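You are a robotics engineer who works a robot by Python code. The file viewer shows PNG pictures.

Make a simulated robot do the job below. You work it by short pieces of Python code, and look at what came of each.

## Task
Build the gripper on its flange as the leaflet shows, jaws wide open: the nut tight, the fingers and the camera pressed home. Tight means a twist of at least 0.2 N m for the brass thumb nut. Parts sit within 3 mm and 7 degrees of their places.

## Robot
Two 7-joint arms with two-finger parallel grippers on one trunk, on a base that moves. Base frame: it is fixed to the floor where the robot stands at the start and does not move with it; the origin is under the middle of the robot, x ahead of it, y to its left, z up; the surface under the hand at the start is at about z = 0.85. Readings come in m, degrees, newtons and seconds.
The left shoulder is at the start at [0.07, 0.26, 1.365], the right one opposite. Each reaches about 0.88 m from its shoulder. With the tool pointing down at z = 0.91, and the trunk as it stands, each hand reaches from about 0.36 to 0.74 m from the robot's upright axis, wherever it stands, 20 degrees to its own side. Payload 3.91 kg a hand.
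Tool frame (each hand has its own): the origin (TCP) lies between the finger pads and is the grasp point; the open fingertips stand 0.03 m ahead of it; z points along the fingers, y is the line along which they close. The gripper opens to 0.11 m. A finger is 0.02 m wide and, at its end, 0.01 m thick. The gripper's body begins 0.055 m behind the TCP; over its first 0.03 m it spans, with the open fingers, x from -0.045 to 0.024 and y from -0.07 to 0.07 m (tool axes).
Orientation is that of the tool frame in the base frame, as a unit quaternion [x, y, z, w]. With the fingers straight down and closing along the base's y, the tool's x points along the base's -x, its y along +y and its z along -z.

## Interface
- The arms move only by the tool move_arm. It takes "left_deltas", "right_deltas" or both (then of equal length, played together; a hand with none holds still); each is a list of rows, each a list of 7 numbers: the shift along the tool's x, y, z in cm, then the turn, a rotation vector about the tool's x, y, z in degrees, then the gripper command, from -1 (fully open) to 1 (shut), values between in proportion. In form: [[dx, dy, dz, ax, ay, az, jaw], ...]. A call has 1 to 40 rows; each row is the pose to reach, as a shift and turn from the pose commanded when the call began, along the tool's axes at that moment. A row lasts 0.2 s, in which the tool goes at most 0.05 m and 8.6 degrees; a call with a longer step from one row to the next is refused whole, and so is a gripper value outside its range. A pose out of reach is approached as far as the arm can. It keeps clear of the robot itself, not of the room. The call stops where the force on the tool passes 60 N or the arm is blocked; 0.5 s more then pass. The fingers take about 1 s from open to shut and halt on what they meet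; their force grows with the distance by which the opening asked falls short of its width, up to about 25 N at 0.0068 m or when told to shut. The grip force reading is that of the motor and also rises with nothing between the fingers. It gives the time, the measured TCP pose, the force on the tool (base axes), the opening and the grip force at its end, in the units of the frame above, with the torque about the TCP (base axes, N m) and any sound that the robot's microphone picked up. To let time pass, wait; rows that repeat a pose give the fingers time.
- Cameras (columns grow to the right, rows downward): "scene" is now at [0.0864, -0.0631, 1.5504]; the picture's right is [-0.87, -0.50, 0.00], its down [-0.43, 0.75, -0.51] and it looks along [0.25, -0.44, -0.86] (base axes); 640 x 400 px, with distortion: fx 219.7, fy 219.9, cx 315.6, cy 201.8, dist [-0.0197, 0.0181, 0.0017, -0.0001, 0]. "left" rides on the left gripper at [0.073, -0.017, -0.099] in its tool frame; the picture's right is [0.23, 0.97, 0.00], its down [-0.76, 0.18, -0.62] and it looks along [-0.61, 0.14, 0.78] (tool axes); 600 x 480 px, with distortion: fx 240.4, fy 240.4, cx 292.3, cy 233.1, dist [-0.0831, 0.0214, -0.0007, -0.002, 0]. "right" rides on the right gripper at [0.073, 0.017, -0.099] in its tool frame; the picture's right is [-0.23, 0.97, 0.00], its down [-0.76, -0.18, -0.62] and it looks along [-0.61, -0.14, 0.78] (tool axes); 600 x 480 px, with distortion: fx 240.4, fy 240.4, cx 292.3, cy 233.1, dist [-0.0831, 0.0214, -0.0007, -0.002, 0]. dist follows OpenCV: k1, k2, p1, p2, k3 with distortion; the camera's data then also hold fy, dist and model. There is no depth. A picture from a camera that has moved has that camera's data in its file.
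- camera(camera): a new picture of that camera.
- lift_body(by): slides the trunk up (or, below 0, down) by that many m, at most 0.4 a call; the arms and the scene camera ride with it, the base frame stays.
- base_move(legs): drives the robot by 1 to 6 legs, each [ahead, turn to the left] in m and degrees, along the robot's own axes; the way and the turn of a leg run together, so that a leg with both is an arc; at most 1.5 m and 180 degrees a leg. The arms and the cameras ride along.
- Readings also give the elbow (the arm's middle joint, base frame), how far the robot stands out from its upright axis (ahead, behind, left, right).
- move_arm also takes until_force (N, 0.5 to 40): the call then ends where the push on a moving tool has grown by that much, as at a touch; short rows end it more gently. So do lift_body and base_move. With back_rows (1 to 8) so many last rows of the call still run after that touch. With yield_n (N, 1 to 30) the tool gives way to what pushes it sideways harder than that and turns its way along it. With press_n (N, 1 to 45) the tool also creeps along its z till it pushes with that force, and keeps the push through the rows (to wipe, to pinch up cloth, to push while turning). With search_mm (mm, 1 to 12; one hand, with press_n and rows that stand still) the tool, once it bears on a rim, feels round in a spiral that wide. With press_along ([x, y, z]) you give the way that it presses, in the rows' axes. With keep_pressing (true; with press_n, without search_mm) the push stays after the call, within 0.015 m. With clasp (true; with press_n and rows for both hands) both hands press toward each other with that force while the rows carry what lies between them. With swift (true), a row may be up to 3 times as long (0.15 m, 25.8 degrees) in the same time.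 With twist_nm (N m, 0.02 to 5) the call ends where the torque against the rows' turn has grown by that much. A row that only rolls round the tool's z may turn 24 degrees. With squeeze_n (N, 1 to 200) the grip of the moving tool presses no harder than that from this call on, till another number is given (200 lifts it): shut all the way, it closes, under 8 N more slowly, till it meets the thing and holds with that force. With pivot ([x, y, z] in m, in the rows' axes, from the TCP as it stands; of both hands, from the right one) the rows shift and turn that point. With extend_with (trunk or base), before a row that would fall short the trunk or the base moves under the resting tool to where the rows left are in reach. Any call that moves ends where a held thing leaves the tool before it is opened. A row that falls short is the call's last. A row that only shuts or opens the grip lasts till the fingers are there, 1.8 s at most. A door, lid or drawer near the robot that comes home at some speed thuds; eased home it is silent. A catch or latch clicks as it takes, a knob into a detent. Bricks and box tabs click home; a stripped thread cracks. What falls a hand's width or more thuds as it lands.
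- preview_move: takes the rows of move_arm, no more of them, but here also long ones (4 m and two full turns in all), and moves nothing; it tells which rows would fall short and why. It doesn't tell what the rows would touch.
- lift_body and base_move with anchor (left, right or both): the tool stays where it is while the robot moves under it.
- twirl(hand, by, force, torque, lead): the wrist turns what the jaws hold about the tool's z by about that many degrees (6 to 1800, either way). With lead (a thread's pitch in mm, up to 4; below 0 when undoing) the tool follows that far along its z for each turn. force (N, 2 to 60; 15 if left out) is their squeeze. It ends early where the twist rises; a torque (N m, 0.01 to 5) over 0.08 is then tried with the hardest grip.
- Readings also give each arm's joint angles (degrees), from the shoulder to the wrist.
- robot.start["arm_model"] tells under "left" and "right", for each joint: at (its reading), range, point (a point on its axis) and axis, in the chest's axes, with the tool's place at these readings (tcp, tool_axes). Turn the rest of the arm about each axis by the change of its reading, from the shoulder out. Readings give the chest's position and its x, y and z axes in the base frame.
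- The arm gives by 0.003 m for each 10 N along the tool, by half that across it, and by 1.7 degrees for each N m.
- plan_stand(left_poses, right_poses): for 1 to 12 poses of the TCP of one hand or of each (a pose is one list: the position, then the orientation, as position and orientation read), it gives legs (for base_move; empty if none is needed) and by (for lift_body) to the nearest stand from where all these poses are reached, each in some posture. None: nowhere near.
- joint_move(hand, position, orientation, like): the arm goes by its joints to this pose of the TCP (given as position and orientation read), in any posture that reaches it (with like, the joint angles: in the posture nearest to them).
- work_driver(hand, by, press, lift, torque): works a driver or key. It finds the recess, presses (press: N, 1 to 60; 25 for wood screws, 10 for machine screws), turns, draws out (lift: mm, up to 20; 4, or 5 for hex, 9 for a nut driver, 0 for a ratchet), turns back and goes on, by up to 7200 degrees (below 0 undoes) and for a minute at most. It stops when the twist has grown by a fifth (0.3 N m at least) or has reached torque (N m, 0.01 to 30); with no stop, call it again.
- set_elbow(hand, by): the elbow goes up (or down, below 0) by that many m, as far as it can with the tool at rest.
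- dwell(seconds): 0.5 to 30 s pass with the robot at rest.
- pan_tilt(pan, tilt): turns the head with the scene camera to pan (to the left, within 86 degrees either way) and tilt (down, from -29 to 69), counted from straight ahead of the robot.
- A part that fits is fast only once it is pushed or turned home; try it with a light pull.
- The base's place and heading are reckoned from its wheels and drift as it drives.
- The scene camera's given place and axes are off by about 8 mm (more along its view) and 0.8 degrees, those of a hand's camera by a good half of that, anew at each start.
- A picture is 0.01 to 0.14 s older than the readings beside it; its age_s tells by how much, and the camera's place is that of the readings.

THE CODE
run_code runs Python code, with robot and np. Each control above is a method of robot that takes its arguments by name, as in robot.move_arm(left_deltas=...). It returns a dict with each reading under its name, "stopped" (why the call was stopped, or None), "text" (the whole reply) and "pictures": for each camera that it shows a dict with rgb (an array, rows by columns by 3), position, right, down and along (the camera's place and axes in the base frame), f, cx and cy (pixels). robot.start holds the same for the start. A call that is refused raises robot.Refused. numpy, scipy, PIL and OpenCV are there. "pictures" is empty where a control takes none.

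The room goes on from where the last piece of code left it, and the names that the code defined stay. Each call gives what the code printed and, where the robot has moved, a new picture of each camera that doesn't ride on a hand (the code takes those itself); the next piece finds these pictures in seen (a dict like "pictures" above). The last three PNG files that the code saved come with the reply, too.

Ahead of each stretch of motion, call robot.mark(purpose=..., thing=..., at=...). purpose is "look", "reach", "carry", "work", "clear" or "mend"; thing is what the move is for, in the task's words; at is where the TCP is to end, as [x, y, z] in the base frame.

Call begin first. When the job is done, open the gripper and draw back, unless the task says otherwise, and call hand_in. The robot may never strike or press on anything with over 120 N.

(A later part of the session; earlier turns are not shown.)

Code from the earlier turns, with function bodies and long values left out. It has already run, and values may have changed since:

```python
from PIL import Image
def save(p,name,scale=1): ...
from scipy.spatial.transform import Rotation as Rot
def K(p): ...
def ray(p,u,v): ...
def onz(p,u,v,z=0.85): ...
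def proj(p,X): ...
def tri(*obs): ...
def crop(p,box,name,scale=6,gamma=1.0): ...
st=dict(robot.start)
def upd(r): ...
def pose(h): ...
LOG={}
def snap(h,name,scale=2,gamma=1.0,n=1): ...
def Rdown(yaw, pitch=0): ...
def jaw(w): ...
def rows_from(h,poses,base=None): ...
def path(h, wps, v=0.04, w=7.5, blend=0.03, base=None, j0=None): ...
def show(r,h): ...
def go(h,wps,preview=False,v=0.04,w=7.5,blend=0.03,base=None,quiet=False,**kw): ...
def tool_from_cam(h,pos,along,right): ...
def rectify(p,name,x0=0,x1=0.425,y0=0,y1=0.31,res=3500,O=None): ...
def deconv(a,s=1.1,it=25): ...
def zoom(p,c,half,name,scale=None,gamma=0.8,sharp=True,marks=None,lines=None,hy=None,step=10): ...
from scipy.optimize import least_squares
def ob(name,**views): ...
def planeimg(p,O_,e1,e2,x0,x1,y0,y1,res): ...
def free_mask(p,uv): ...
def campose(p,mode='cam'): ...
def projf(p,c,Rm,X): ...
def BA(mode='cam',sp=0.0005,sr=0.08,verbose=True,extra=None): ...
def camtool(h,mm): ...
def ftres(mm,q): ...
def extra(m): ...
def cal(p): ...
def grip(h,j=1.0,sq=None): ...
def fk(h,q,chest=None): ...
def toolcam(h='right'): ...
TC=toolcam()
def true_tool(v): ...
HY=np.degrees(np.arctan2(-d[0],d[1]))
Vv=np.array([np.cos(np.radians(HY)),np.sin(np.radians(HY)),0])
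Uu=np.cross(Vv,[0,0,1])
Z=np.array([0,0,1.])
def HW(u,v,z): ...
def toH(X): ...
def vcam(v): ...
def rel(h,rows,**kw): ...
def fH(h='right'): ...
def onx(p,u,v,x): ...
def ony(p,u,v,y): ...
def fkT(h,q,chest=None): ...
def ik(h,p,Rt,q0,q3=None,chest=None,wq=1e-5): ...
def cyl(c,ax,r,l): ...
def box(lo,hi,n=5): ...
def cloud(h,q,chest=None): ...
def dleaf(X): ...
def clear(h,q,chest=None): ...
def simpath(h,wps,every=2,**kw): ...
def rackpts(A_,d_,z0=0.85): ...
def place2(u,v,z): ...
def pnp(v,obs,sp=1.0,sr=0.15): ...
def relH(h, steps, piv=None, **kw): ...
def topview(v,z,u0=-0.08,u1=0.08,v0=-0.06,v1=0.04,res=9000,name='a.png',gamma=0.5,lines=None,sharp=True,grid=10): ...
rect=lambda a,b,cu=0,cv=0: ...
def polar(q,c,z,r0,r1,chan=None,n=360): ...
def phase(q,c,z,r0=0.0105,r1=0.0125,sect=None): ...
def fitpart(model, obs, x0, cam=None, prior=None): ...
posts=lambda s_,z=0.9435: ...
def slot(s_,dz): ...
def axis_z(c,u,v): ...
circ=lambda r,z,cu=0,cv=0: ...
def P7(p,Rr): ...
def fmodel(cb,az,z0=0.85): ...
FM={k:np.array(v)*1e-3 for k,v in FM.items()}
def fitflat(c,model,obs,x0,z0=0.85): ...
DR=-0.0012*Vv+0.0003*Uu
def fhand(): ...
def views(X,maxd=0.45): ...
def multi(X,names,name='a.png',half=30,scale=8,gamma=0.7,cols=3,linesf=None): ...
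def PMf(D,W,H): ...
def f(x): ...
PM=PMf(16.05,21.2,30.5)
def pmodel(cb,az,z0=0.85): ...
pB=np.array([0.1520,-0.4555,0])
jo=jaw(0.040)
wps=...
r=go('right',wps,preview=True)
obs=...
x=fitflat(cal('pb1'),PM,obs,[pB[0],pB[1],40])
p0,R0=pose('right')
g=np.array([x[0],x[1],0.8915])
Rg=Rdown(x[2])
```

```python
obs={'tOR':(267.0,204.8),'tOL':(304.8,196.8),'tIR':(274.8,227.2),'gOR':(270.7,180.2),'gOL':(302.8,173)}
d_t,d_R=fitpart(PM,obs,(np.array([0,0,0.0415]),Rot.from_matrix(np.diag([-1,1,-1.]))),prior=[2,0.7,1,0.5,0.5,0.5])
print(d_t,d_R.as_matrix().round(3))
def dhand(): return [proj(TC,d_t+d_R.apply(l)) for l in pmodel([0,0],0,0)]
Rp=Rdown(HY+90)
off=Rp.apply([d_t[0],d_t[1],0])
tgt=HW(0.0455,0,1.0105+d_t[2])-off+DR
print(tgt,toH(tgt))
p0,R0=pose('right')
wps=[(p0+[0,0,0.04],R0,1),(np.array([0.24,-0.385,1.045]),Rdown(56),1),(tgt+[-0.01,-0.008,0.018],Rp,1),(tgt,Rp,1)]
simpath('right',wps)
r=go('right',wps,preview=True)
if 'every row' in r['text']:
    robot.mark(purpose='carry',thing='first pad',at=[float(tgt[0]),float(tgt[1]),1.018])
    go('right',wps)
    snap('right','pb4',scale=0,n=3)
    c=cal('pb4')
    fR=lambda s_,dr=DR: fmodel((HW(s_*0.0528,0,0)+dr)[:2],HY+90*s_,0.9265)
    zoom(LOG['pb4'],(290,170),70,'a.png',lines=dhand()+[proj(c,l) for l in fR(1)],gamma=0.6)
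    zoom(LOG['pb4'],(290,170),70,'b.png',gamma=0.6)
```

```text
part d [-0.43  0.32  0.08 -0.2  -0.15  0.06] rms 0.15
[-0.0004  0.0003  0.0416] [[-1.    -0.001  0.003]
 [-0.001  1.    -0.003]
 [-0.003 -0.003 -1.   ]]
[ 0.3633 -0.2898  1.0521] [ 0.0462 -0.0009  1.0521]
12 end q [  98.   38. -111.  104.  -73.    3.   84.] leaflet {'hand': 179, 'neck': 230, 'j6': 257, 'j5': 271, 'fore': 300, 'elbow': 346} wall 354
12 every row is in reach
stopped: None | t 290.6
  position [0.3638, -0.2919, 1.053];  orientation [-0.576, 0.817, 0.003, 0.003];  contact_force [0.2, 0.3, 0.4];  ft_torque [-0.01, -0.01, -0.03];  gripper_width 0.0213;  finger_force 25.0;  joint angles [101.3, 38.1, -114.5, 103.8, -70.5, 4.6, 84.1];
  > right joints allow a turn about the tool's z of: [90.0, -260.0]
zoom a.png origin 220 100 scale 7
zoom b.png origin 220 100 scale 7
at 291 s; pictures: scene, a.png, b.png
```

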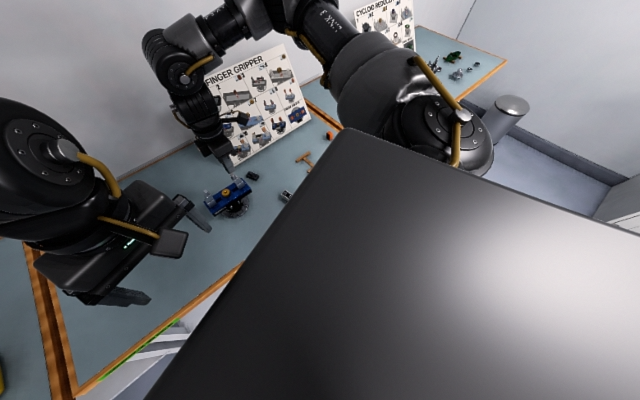

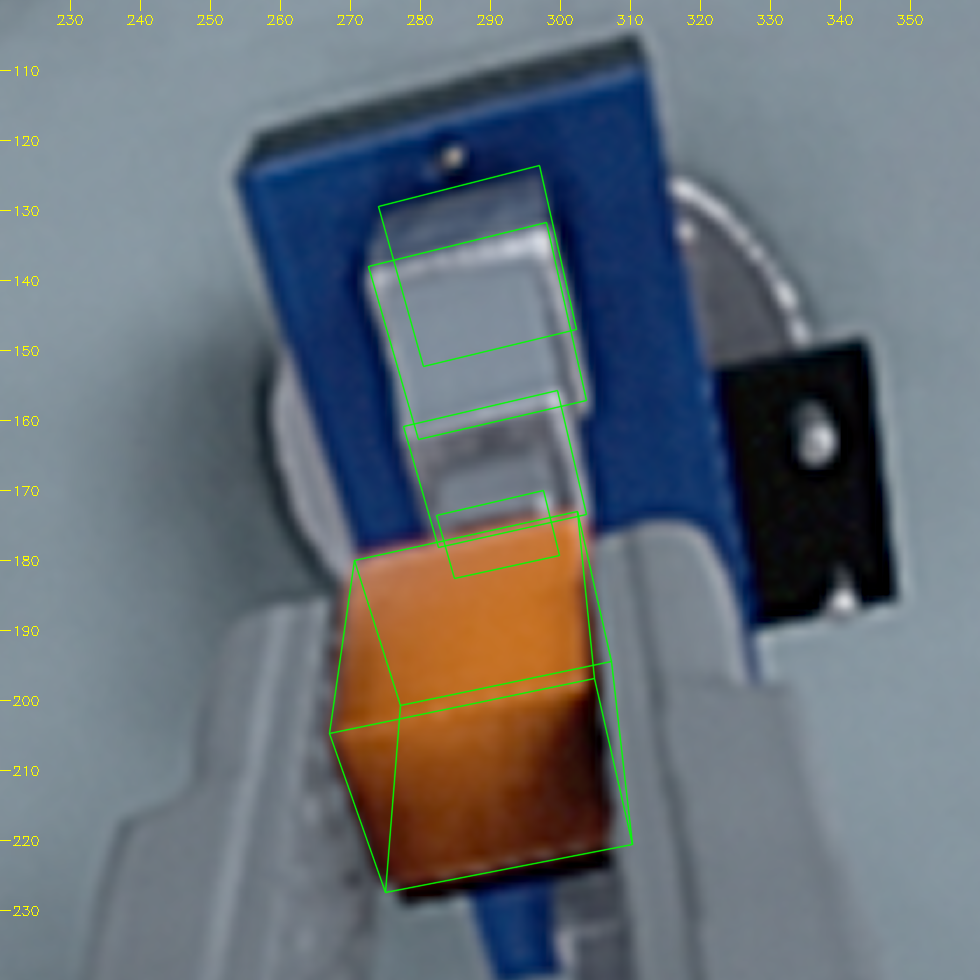

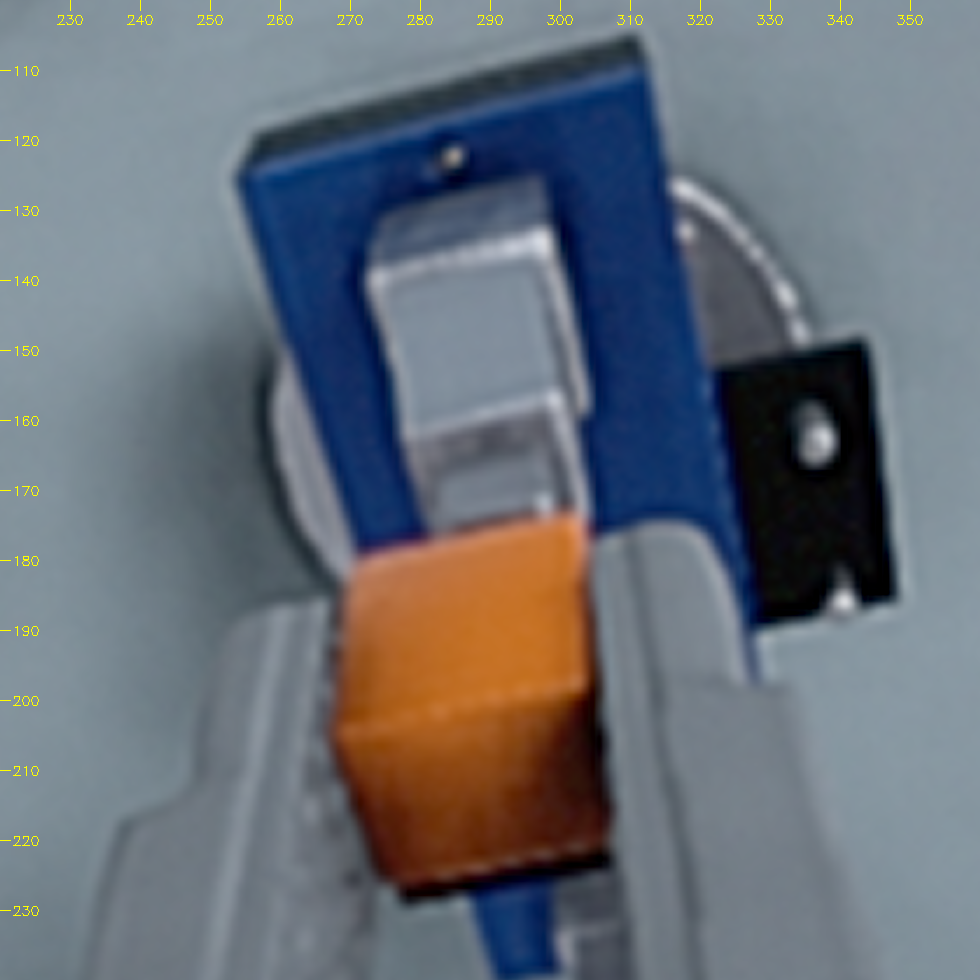

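```python
t,Rr=pnp('pb4',{'pFR':(253.6,125.2),'pNR':(312.4,110.6),'dowR':(284.6,122.2),'spR':(336.7,162.8),'spL':(340.4,186)},sp=2.0)
c=cal('pb4')
obs={'gOL':(297.6,124.8),'bOL':(298.7,132.3),'bOR':(272.4,138.3),'sOL':(300.2,156),'sOR':(277.7,161.2),'bIL':(304.3,158.6)}
# L = left of the lean direction (az 70.7)
for k in obs: print(k,proj(c,HW(0.0528,0,0.9265)+Rot.from_euler('z',HY+90,degrees=True).apply(FM[k])).round(1))
xf=fitflat(c,FM,obs,[*HW(0.0528,0,0)[:2],HY+90],z0=0.9265)
ten=np.array([xf[0],xf[1],0.9265])+Rot.from_euler('z',HY+90,degrees=True).apply([0.00725,0,0.066])
print('finger',toH([xf[0],xf[1],0])*1e3,'tenon',toH(ten)*1e3)
print('pad bottom',toH(t+Rr.apply(d_t))*1e3,'rot err',(Rr*d_R*Rot.from_euler('z',-(HY+90),degrees=True)).as_rotvec(degrees=True))
zoom(LOG['pb4'],(290,160),35,'a.png',lines=dhand()+[proj(c,l) for l in fmodel(xf[:2],xf[2],0.9265)],gamma=0.8)
zoom(LOG['pb4'],(290,160),35,'b.png',gamma=0.8)
```

```text
pnp d [ 0.51 -0.67  2.88  0.02 -0.02 -0.09] res [-0.1 -0.1  0.7 -1.  -0.2  0.6 -0.1  0.3 -0.6  0.5]
gOL [[296.6 123.6]]
bOL [[297.5 131.7]]
bOR [[272.4 138. ]]
sOL [[299.  155.3]]
sOR [[277.3 160.5]]
bIL [[303.2 156.7]]
fit [ 0.3619 -0.2954 69.6131] res [-0.1 -0.2 -0.2  0.4  1.   0.2 -0.4  0.3  0.4 -0.1 -0.7 -0.9]
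finger [52.0066 -0.4075  0.    ] tenon [ 44.7566  -0.4075 992.5   ]
pad bottom [  47.7537    0.6108 1014.3104] rot err [ 0.7012  0.0427 -0.4906]
zoom a.png origin 255 125 scale 14
zoom b.png origin 255 125 scale 14
at 291 s; pictures: a.png, b.png
```

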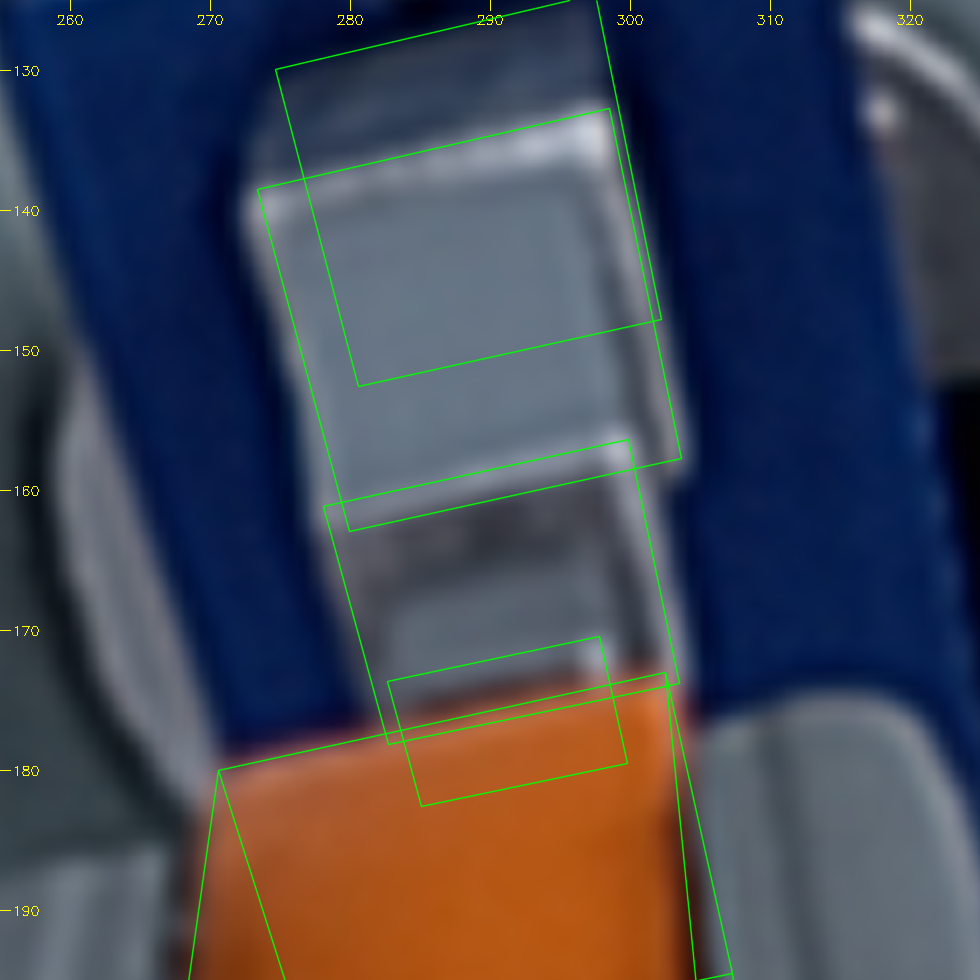

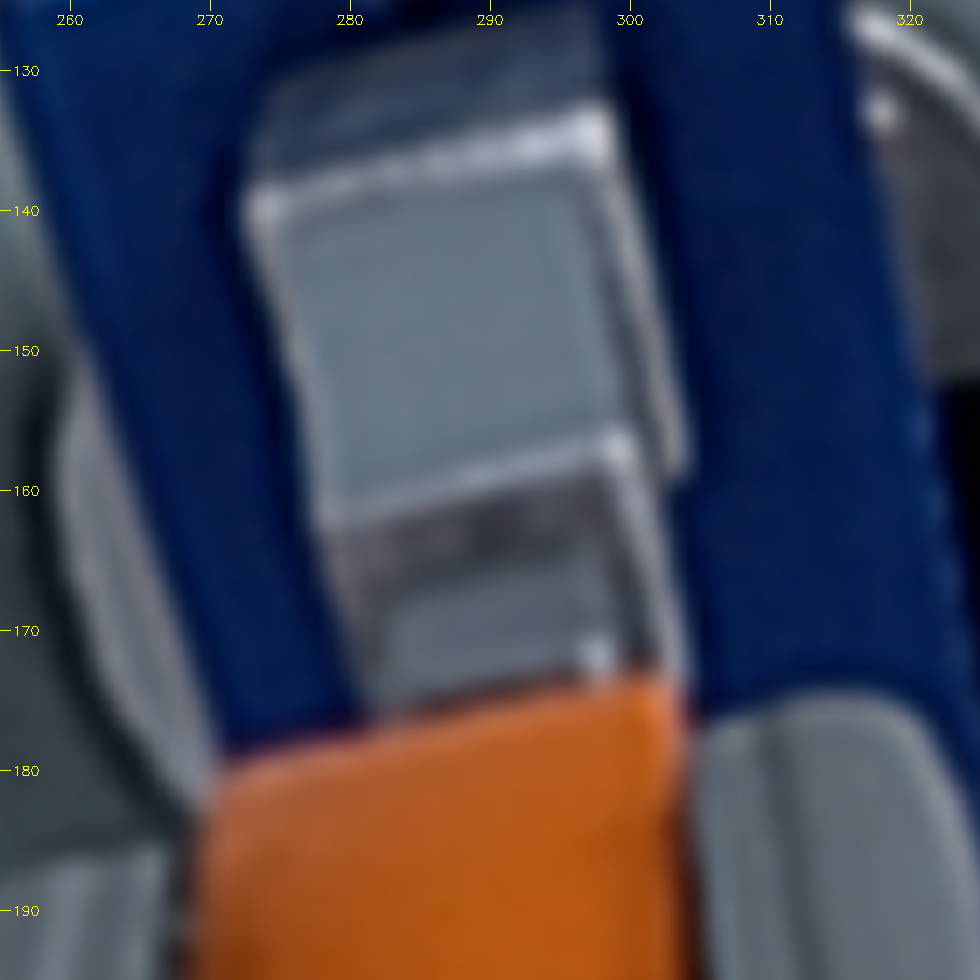

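```python
def lower(h,du,dv,rv,piv,zs,fr=(0.5,0.9,1),j=1.0,**kw):
    p0,R0=pose(h);ps=[]
    for i,z_ in enumerate(zs):
        a=fr[min(i,len(fr)-1)]
        Rn=Rot.from_rotvec(np.array(rv)*a,degrees=True)*R0
        ps.append((p0+1e-3*(a*du*Uu+a*dv*Vv-z_*Z)+R0.apply(piv)-Rn.apply(piv),Rn,j))
    r=rel(h,rows_from(h,ps),**kw);print('  H pos',np.round(toH(st[h+'_position'])*1e3,1),'force UVz',np.round(fH(h),1));return r
r=lower('right',-2.6,-0.9,[-0.55,0,0.1],d_t,[4,9,14,18,22,26,30,34,37,40],until_force=3.5)
snap('right','pb5',scale=0,n=3)
zoom(LOG['pb5'],(290,170),70,'a.png',lines=dhand(),gamma=0.7)
```

```text
stopped: stopped in row 10 (right hand): the force on the tool changed by as much as was asked; the commanded pose now lies on the row's line, as far along as the tool got | t 293.1
  position [0.3643, -0.2889, 1.0181];  orientation [-0.581, 0.814, 0.0, -0.002];  contact_force [-0.4, 1.2, 0.9];  ft_torque [0.0, -0.04, 0.03];  gripper_width 0.0213;  finger_force 24.8;  joint angles [97.2, 36.7, -115.2, 101.5, -68.7, 1.6, 82.8];
  > right joints allow a turn about the tool's z of: [90.0, -260.0]
  > stopped in row 10 (right hand): the force on the tool changed by as much as was asked; the commanded pose now lies on the row's line, as far along as the tool got
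  H pos [  45.1   -0.2 1018.1] force UVz [-1.  -0.8  0.9]
zoom a.png origin 220 100 scale 7
at 293 s; pictures: scene, a.png
```

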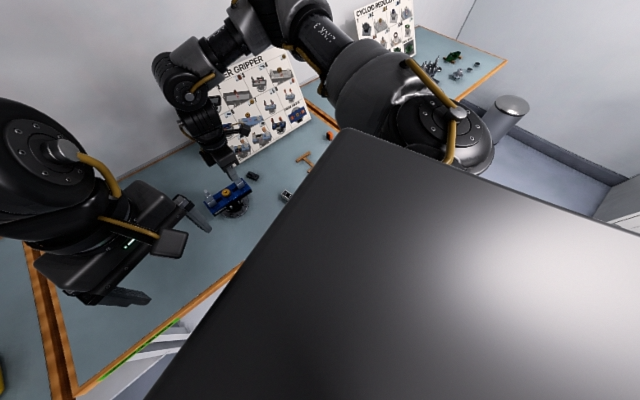

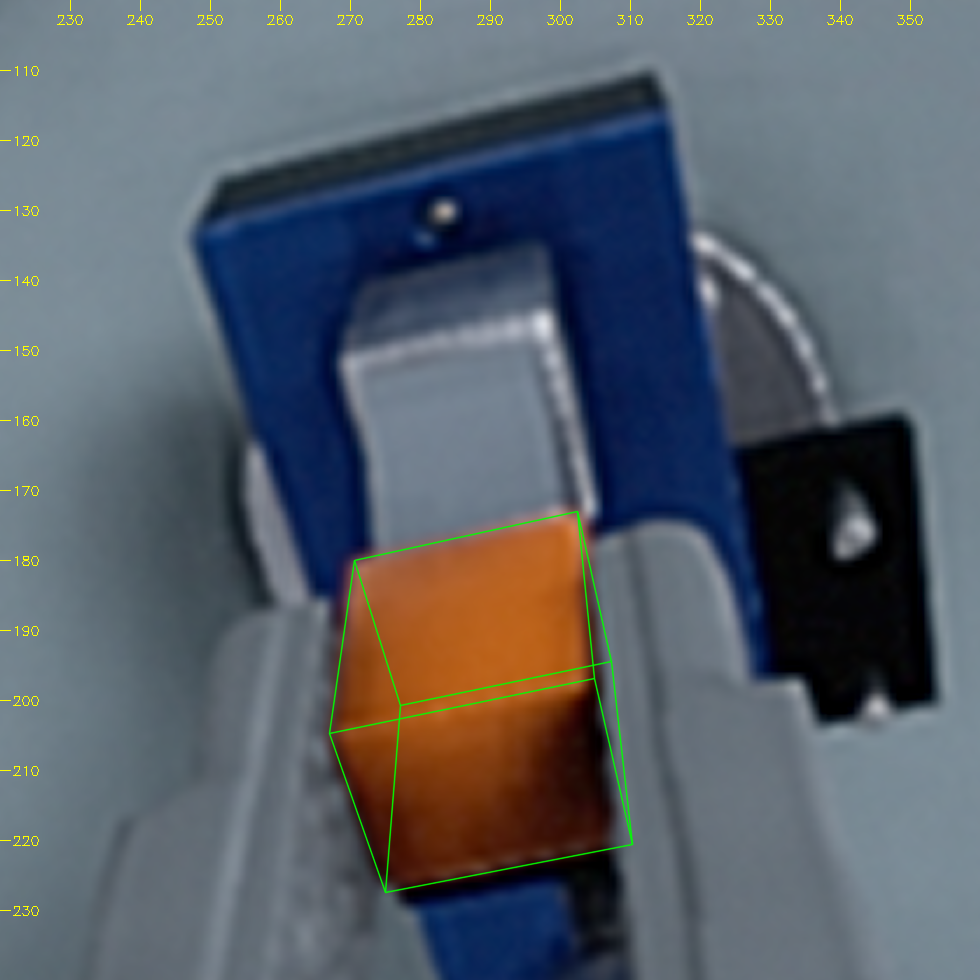

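```python
p0,R0=pose('right')
robot.mark(purpose='work',thing='first pad (press down)',at=[float(v) for v in p0])
r=rel('right',[[0,0,0,0,0,0,1]]*4,press_n=14)
print(np.round(toH(st['right_position'])*1e3,1),fH())
snap('right','pb6',scale=0,n=3)
zoom(LOG['pb6'],(290,170),70,'a.png',lines=dhand(),gamma=0.7)
p=LOG['leaf1'];print(p['rgb'].shape,p['cam'])
crop(p,(0,0,600,480),'b.png',2,1.0)
```

```text
stopped: None | t 294.1
  position [0.3636, -0.2888, 1.0192];  orientation [-0.58, 0.814, -0.003, -0.001];  contact_force [-1.2, -1.9, 14.8];  ft_torque [-0.07, 0.02, 0.0];  gripper_width 0.0213;  finger_force 25.3;  joint angles [97.0, 36.6, -115.1, 101.4, -68.6, 1.3, 82.8];
  > right joints allow a turn about the tool's z of: [90.0, -260.0]
[  45.2   -0.9 1019.2] [ 2.1898 -0.5048 14.8   ]
zoom a.png origin 220 100 scale 7
(480, 600, 3) right
at 294 s; pictures: scene, a.png, b.png
```

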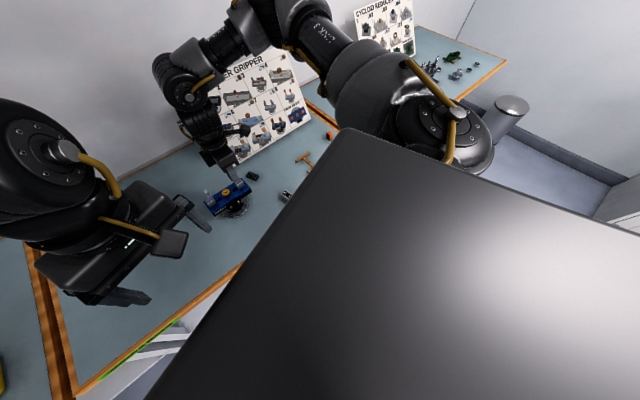

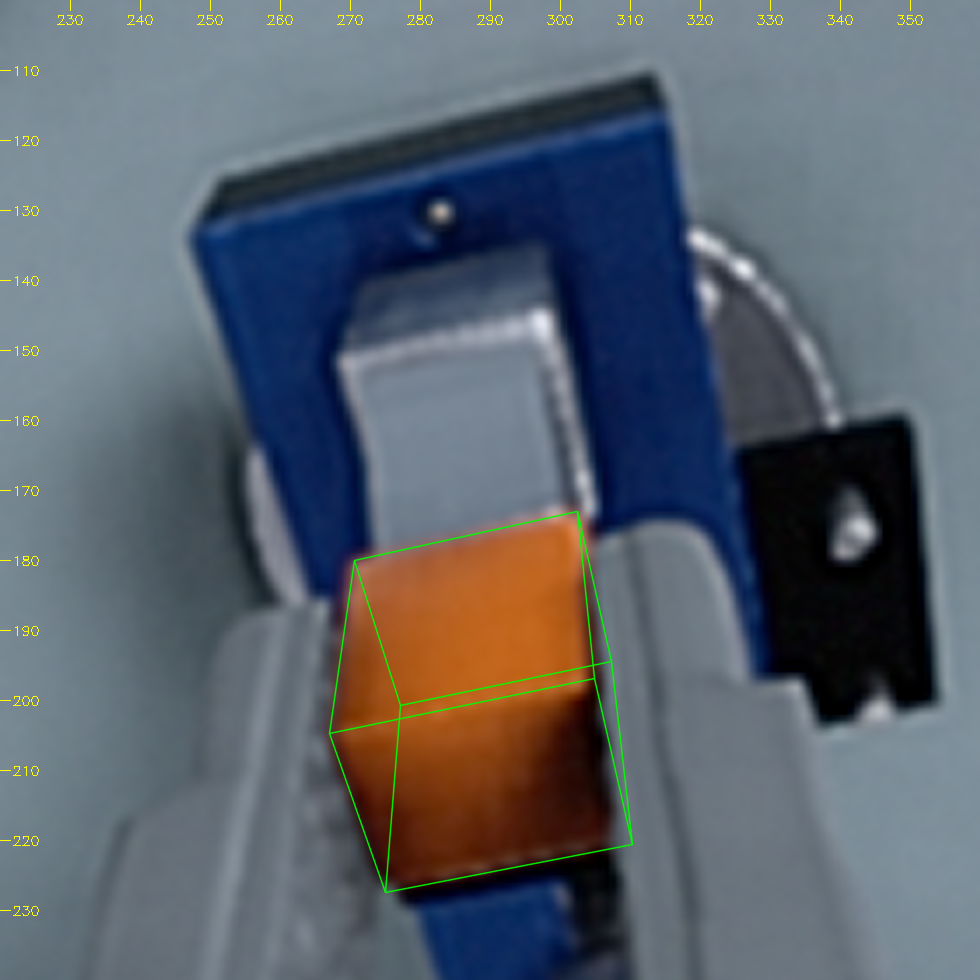

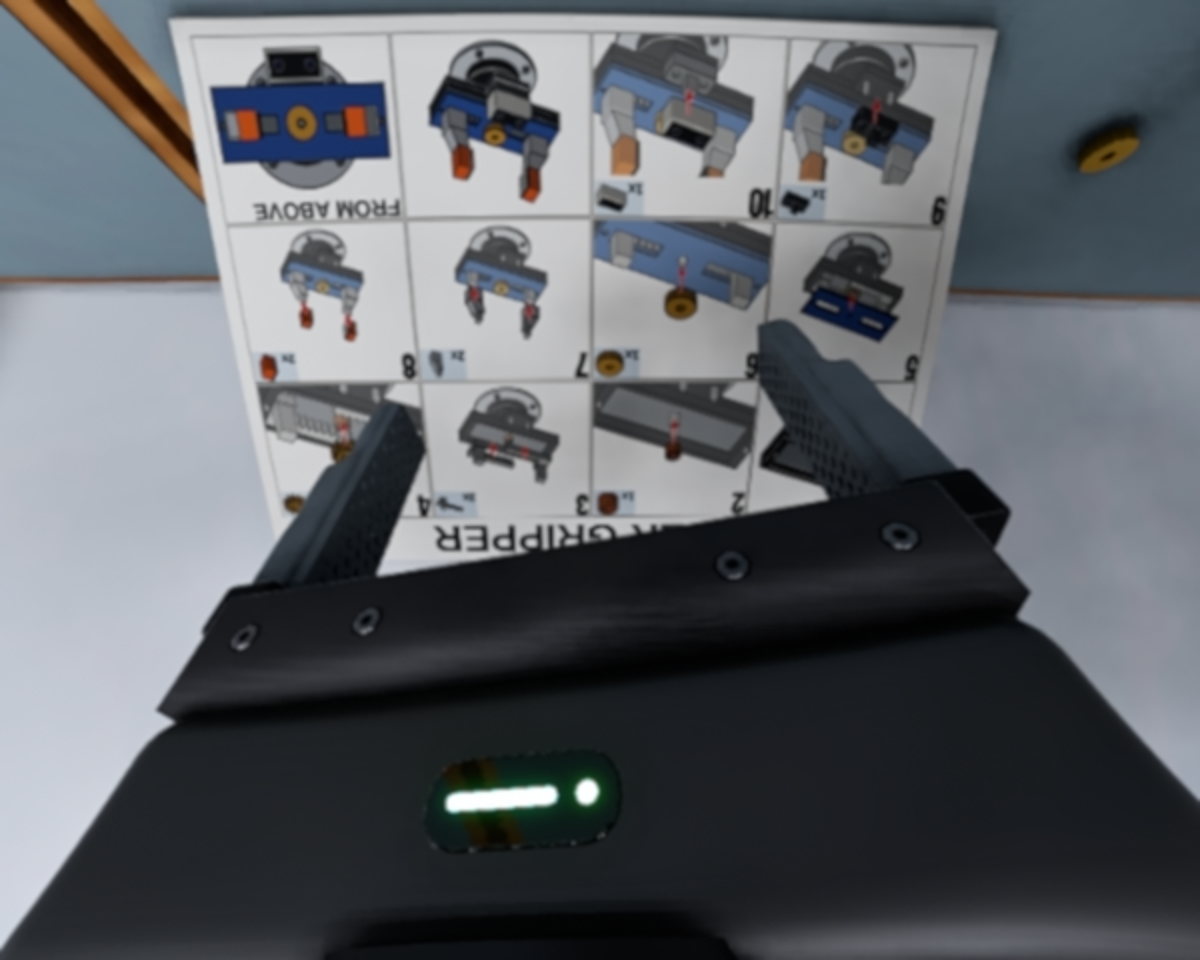

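```python
for nm,X in [('bracket',[0.40,-0.383,0.86]),('cam',[0.228,-0.365,0.865])]:
    print(nm)
    for v in views(X)[:22]: print('  ',v)
im=zoom(LOG['leaf1'],(395,60),75,'a.png',hy=55,scale=8,gamma=0.7);Image.fromarray(im[::-1,::-1]).save('a.png')
im=zoom(LOG['leaf1'],(195,60),100,'b.png',hy=55,scale=7,gamma=0.7);Image.fromarray(im[::-1,::-1]).save('b.png')
```

```text
bracket
   ('h6', array([458.,  20.]), 0.209, array([ 0.44 , -0.288,  1.042]))
   ('h5', array([454.,  20.]), 0.216, array([ 0.44 , -0.287,  1.049]))
   ('h3', array([449.,  22.]), 0.219, array([ 0.44 , -0.288,  1.054]))
   ('h4', array([450.,  21.]), 0.219, array([ 0.441, -0.288,  1.053]))
   ('p7', array([462.,  81.]), 0.228, array([ 0.452, -0.27 ,  1.051]))
   ('p6', array([461.,  82.]), 0.229, array([ 0.452, -0.27 ,  1.053]))
   ('p8', array([462.,  82.]), 0.229, array([ 0.452, -0.269,  1.052]))
   ('n7', array([448.,  45.]), 0.231, array([ 0.449, -0.28 ,  1.061]))
   ('n8', array([447.,  47.]), 0.233, array([ 0.449, -0.28 ,  1.063]))
   ('n9', array([452.,  61.]), 0.233, array([ 0.45 , -0.276,  1.06 ]))
   ('p5', array([457.,  82.]), 0.234, array([ 0.452, -0.27 ,  1.058]))
   ('n4', array([453.,  77.]), 0.24, array([ 0.451, -0.269,  1.065]))
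   ('r2f', array([363., 123.]), 0.243, array([ 0.343, -0.307,  1.084]))
   ('r2g', array([363., 123.]), 0.243, array([ 0.343, -0.308,  1.084]))
   ('h2', array([431.,  30.]), 0.244, array([ 0.444, -0.288,  1.08 ]))
   ('r2e', array([364., 120.]), 0.244, array([ 0.341, -0.305,  1.084]))
   ('p4', array([448.,  78.]), 0.246, array([ 0.451, -0.269,  1.072]))
   ('r1c', array([544., 202.]), 0.249, array([ 0.586, -0.293,  1.   ]))
   ('r1b', array([543., 202.]), 0.25, array([ 0.586, -0.293,  1.   ]))
   ('n3', array([445.,  77.]), 0.25, array([ 0.453, -0.27 ,  1.076]))
   ('n6', array([124., 142.]), 0.254, array([ 0.306, -0.263,  1.063]))
   ('r2d', array([361., 128.]), 0.262, array([ 0.342, -0.304,  1.103]))
cam
   ('f2c', array([441.,  35.]), 0.189, array([ 0.265, -0.287,  1.033]))
   ('f2b', array([419.,  37.]), 0.215, array([ 0.265, -0.287,  1.062]))
   ('pb1', array([336., 276.]), 0.248, array([ 0.087, -0.49 ,  1.027]))
   ('r2e', array([441., 296.]), 0.254, array([ 0.341, -0.305,  1.084]))
   ('r2f', array([439., 298.]), 0.254, array([ 0.343, -0.307,  1.084]))
   ('r2g', array([440., 299.]), 0.254, array([ 0.343, -0.308,  1.084]))
   ('f2a', array([392.,  61.]), 0.268, array([ 0.28 , -0.289,  1.117]))
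   ('r2d', array([435., 288.]), 0.271, array([ 0.342, -0.304,  1.103]))
   ('n5', array([523., 110.]), 0.275, array([ 0.411, -0.313,  1.063]))
   ('h6', array([473., 229.]), 0.287, array([ 0.44 , -0.288,  1.042]))
   ('c1', array([154., 278.]), 0.287, array([ 0.312, -0.585,  1.028]))
   ('n10', array([498., 178.]), 0.288, array([ 0.43 , -0.3  ,  1.059]))
   ('h5', array([471., 225.]), 0.292, array([ 0.44 , -0.287,  1.049]))
   ('h3', array([467., 222.]), 0.294, array([ 0.44 , -0.288,  1.054]))
   ('h4', array([468., 223.]), 0.294, array([ 0.441, -0.288,  1.053]))
   ('p7', array([431., 258.]), 0.306, array([ 0.452, -0.27 ,  1.051]))
   ('p6', array([431., 257.]), 0.307, array([ 0.452, -0.27 ,  1.053]))
   ('p8', array([431., 258.]), 0.307, array([ 0.452, -0.269,  1.052]))
   ('n7', array([445., 230.]), 0.307, array([ 0.449, -0.28 ,  1.061]))
   ('n8', array([444., 230.]), 0.309, array([ 0.449, -0.28 ,  1.063]))
   ('n9', array([439., 240.]), 0.309, array([ 0.45 , -0.276,  1.06 ]))
   ('p5', array([428., 254.]), 0.311, array([ 0.452, -0.27 ,  1.058]))
zoom a.png origin 320 5 scale 8
zoom b.png origin 95 5 scale 7
at 294 s; pictures: a.png, b.png
```

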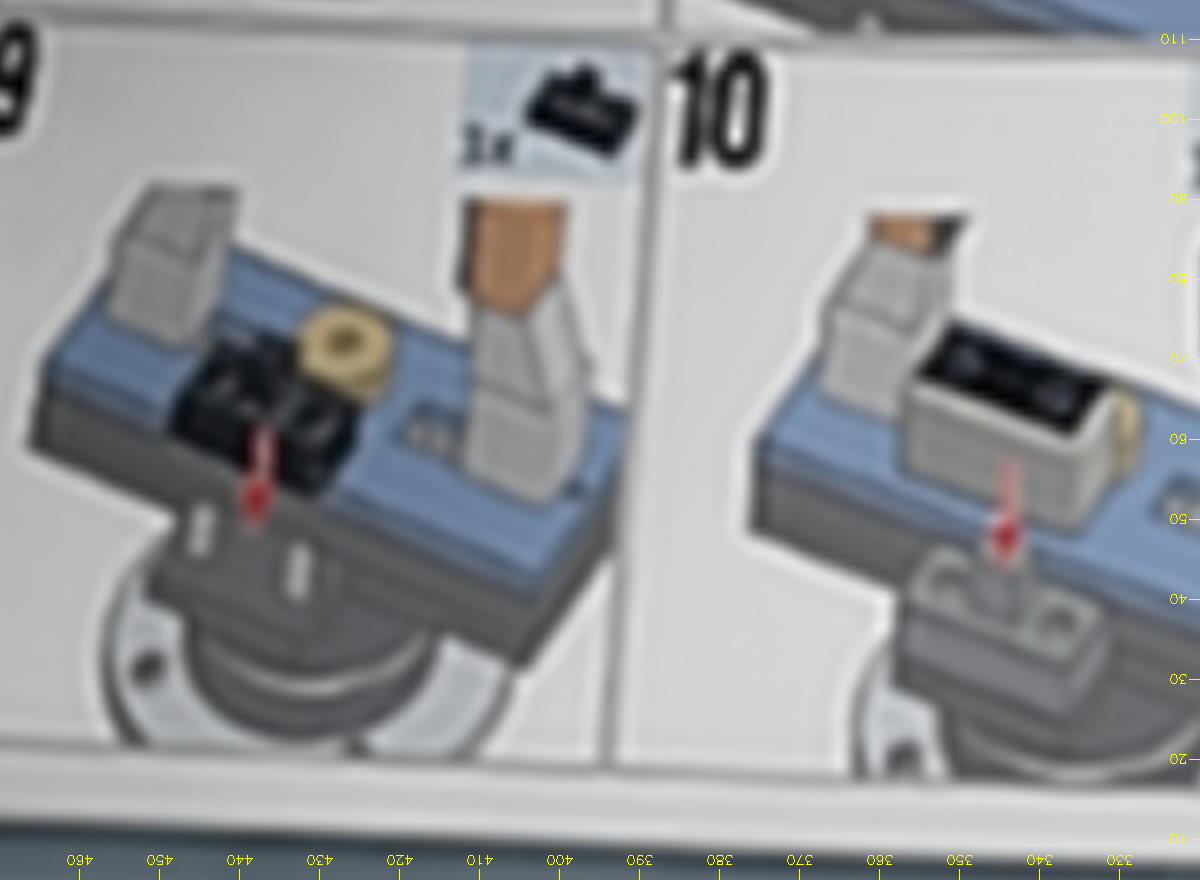

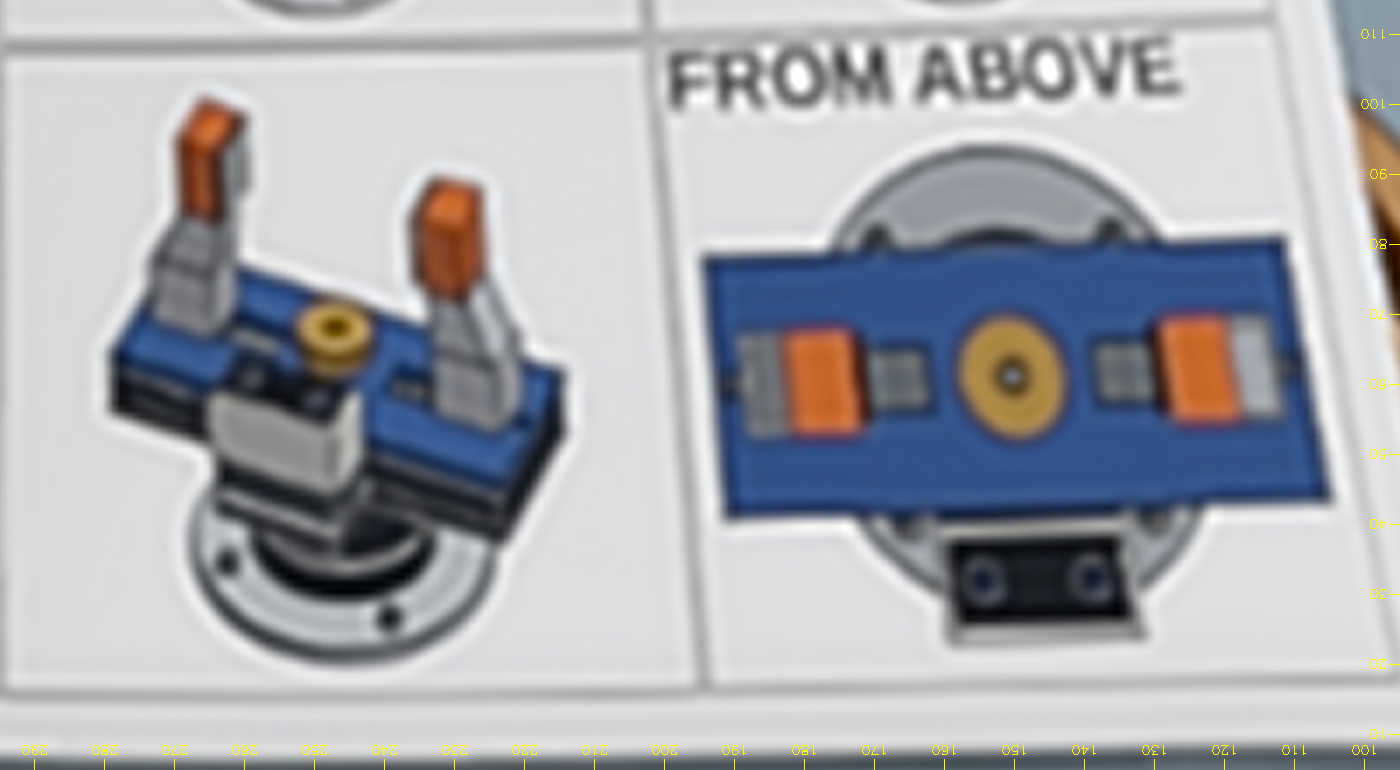

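```python
multi([0.40,-0.383,0.86],['p7','r2f','n6','r1c','r2d','f1d'],half=45,scale=5,gamma=0.45)
multi([0.228,-0.365,0.865],['f2c','f2b','f2a','n5','h6','n10'],'b.png',half=50,scale=5,gamma=0.7)
```

```text
zoom None origin 417 36 scale 5
zoom None origin 318 78 scale 5
zoom None origin 79 97 scale 5
zoom None origin 499 157 scale 5
zoom None origin 316 83 scale 5
zoom None origin 110 -111 scale 5
zoom None origin 391 -15 scale 5
zoom None origin 369 -13 scale 5
zoom None origin 342 11 scale 5
zoom None origin 473 60 scale 5
zoom None origin 423 179 scale 5
zoom None origin 448 128 scale 5
at 294 s; pictures: a.png, b.png
```

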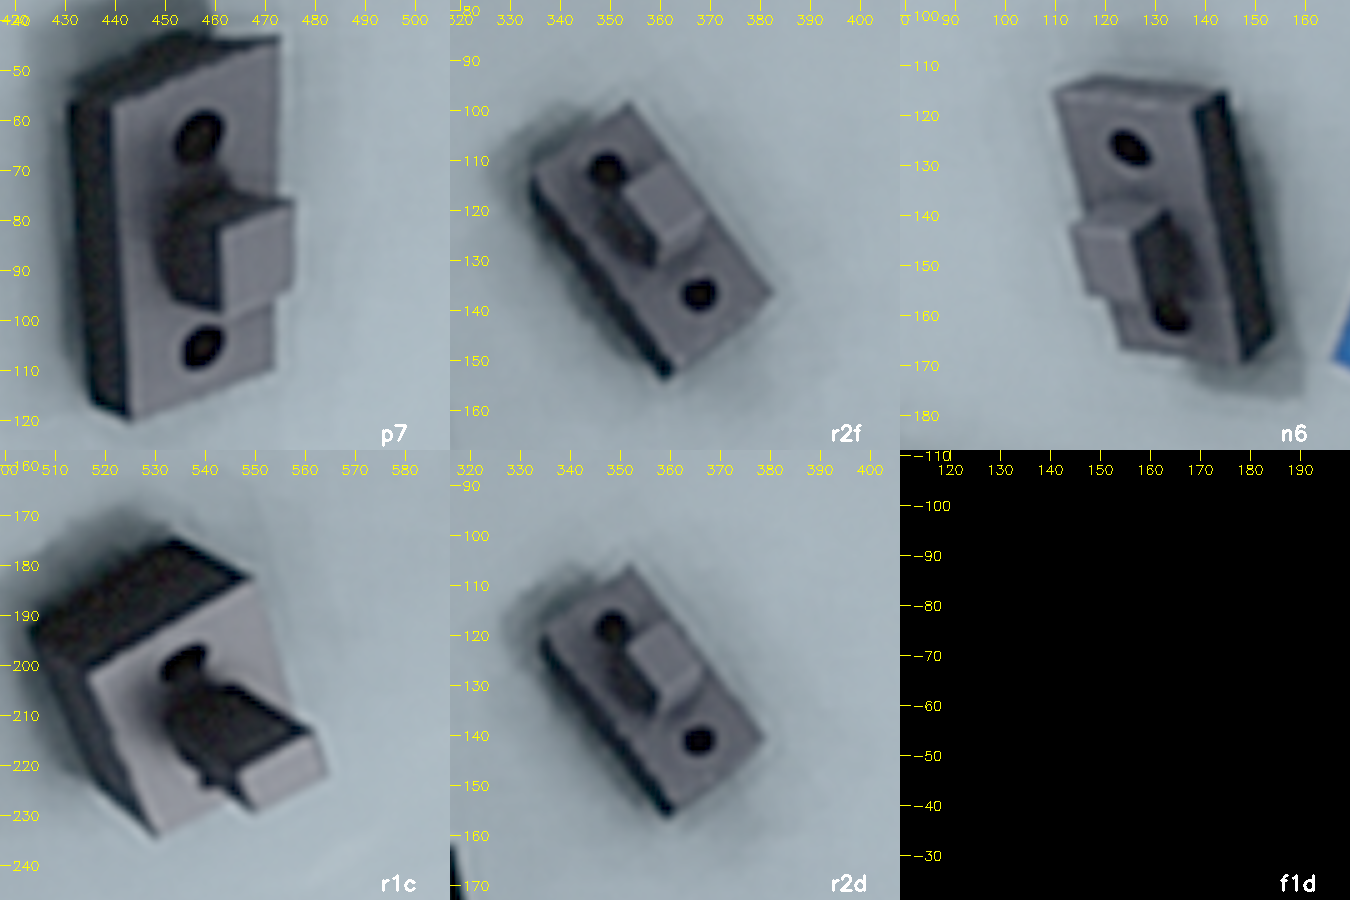

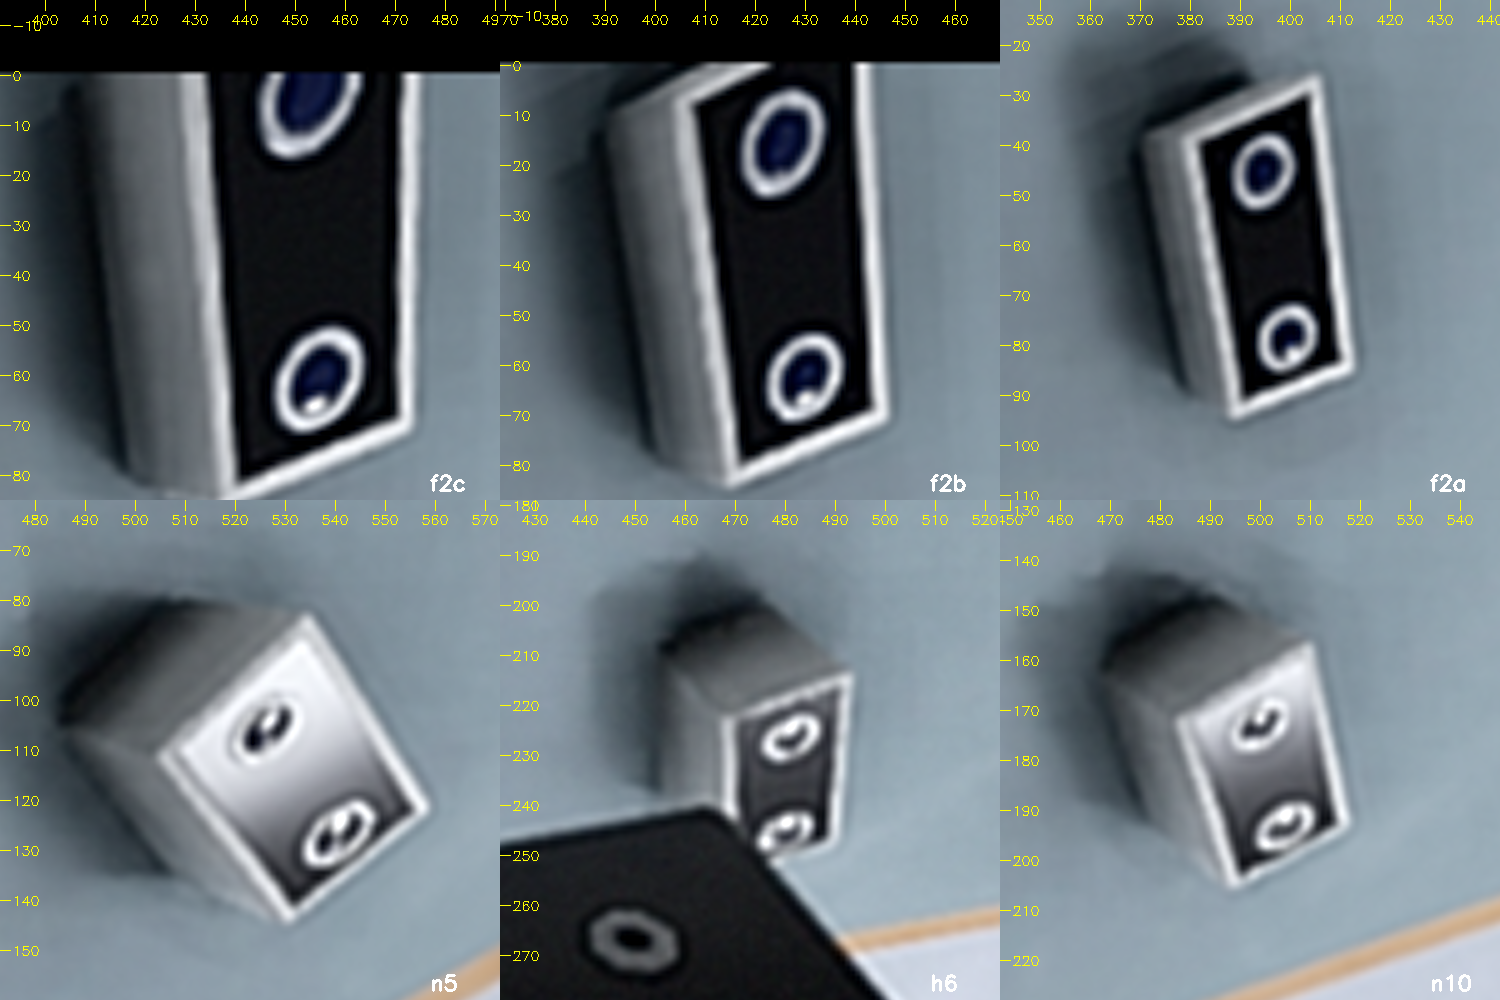

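```python
def BMf(L,W,H,hs,hy,tl,tw,th,ty):
    M={}
    for e,sx in(('E',1),('W',-1)):
        for s_,sy in(('+',1),('-',-1)):
            M[e+s_]=[sx*L/2,sy*W/2,H];M['g'+e+s_]=[sx*L/2,sy*W/2,0];M['t'+e+s_]=[sx*tl/2,ty+sy*tw/2,th];M['s'+e+s_]=[sx*tl/2,ty+sy*tw/2,H]
        M['h'+e]=[sx*hs/2,hy,H]
    return {k:np.array(v)*1e-3 for k,v in M.items()}
def multifit(Mf,p0,OB,x0,sp=1.0):
    n=len(p0)
    def f(x):
        M=Mf(*x[:n]);o=[]
        for i,(k,ob) in enumerate(OB):
            d=x[n+3+3*i:n+6+3*i]
            X=np.array([M[q] for q in ob]);o.append((proj(cal(k),np.array([x[n],x[n+1],0.85])+d*1e-3+Rot.from_euler('z',x[n+2],degrees=True).apply(X))-np.array(list(ob.values()))).ravel()/0.5);o.append(d/sp)
        return np.concatenate(o)
    s=least_squares(f,list(p0)+list(x0)+[0]*(3*len(OB)),x_scale=[1]*n+[1e-3,1e-3,1]+[1]*(3*len(OB)))
    print(np.round(s.x[:n],2),s.x[n:n+3],np.round(s.x[n+3:].reshape(-1,3),1),'rms',np.sqrt(np.mean(s.fun**2))*0.5);return s.x[:n],s.x[n:n+3]
OBb=[('p7',{'E+':(439.5,56.3),'E-':(473,43),'W+':(443,120.3),'W-':(472,109.5),'hE':(456.7,63.3),'hW':(457.6,105.2),'tE+':(461,81.5),'tE-':(476,75.6),'tW-':(475.8,94),'tW+':(461,99),'gE+':(430,55.8),'gW+':(435,116.5)}),
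 ('r2f',{'E+':(335,112),'E-':(353.8,98.3),'W-':(383,136.3),'W+':(362.8,153),'hE':(349.3,111.8),'hW':(367.8,136.6),'tE+':(352.5,116.3),'tE-':(361,109.5),'tW-':(369.5,121),'tW+':(361,128)}),
 ('n6',{'E+':(147,169.5),'E-':(123,166.7),'W-':(109.3,115),'W+':(137.5,118),'hW':(125,126.3),'hE':(133.2,160),'tW-':(112.8,142),'tW+':(124.8,143.3),'tE+':(128,157.5),'tE-':(116,156)}),
 ('r1c',{'E+':(516.3,202),'E-':(549.5,182.3),'W+':(530.5,234.5),'gE+':(504,193.5),'gE-':(534,174.3),'tE+':(546.5,221),'tE-':(561.3,212.5),'tW-':(565,221.7),'tW+':(550.3,229.7),'hE':(535.5,199.7)})]
bp,bx=multifit(BMf,[44,20,12,28,0,12,10,26,0],OBb,[0.40,-0.383,-10])
def CMf(L,W,H,hs,hy): return BMf(L,W,H,hs,hy,1,1,1,0)
OBc=[('f2a',{'E+':(377.8,38),'E-':(406.5,25.3),'W-':(413.3,85),'W+':(387.8,95),'hE':(394.6,45),'hW':(399.3,78.7),'gE+':(370.5,37.3),'gW+':(379.5,88.5)}),
 ('n5',{'E+':(504.5,111),'E-':(534.5,82),'W-':(559.3,121.3),'W+':(530.7,144.7),'gE+':(485,104.5),'hE':(526,105.5),'hW':(541,126.5)}),
 ('n10',{'E+':(483,171.3),'E-':(510.3,156),'W-':(518,192.5),'W+':(494.5,205.8),'gE+':(468,162),'gE-':(490,147)})]
cp,cx_=multifit(CMf,[50,22,25,28,0],OBc,[0.228,-0.365,-25])
```

```text
[43.63 21.55 13.07 28.04 -0.21 11.5   9.34 26.78 -0.1 ] [ 0.3989 -0.3774  5.6269] [[ 0.6 -0.3 -0.4]
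 [ 0.3 -0.4  0.5]
 [-0.1  0.5  0.1]
 [-0.8  0.2  0.4]] rms 0.37584351383997305
[45.13 22.39 24.04 26.25 -0.44] [ 0.2269 -0.3639 -7.3135] [[ 0.3 -1.3  0.9]
 [-1.2  0.5  0.8]
 [ 0.9  0.8 -1.7]] rms 0.603932479375935
at 294 s; pictures: none, as the robot has not moved
```

```python
BM=BMf(bp[0],bp[1],bp[2],28,0,bp[5],bp[6],bp[7],0);CM=CMf(cp[0],cp[1],cp[2],cp[3],0)
pA=np.array([0.2403,-0.7042,0])
p0,R0=pose('right')
jo=jaw(0.040)
wps=[(p0+[0,0,0.04],R0,jo),(np.array([0.30,-0.48,1.05]),Rdown(70),jo),(pA+[0,0,0.965],Rdown(69),jo),(pA+[0,0,0.922],Rdown(69),jo)]
simpath('right',wps)
r=go('right',wps,preview=True)
if 'every row' in r['text']:
    robot.mark(purpose='clear',thing='first pad',at=[float(p0[0]),float(p0[1]),float(p0[2])])
    rel('right',[[0,0,-0.38,0,0,0,1],[0,0,-0.38,0,0,0,jaw(0.036)]])
    p0,R0=pose('right');wps[0]=(p0+[0,0,0.04],R0,jo)
    robot.mark(purpose='reach',thing='second pad',at=[float(pA[0]),float(pA[1]),0.891])
    go('right',wps)
    snap('right','pa1',scale=0,n=3)
    c=cal('pa1')
    zoom(LOG['pa1'],(290,175),40,'a.png',lines=[proj(c,l) for l in pmodel(pA,69)])
    zoom(LOG['pa1'],(290,175),40,'b.png')
```

```text
16 end q [  88.   71. -130.   65.  -51.   16.   20.] leaflet {'hand': 113, 'neck': 164, 'j6': 167, 'j5': 222, 'fore': 268, 'elbow': 341} wall 330
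16 every row is in reach
stopped: None | t 295.2
  position [0.3636, -0.2887, 1.0162];  orientation [-0.58, 0.814, -0.003, -0.001];  contact_force [0.3, 0.9, 0.6];  ft_torque [0.01, -0.03, -0.01];  gripper_width 0.0366;  finger_force 0.1;  joint angles [96.8, 36.7, -115.1, 101.7, -68.6, 0.9, 83.0];
  > right joints allow a turn about the tool's z of: [90.0, -260.0]
stopped: None | t 298.9
  position [0.2386, -0.7016, 0.9225];  orientation [-0.567, 0.824, 0.002, -0.003];  contact_force [0.5, -0.4, -0.1];  ft_torque [-0.01, 0.02, 0.05];  gripper_width 0.0393;  finger_force 0.1;  joint angles [86.5, 71.9, -126.0, 65.2, -53.3, 14.4, 19.2];
  > right joints allow a turn about the tool's z of: [160.0, -200.0]
zoom a.png origin 250 135 scale 12
zoom b.png origin 250 135 scale 12
at 299 s; pictures: scene, a.png, b.png
```

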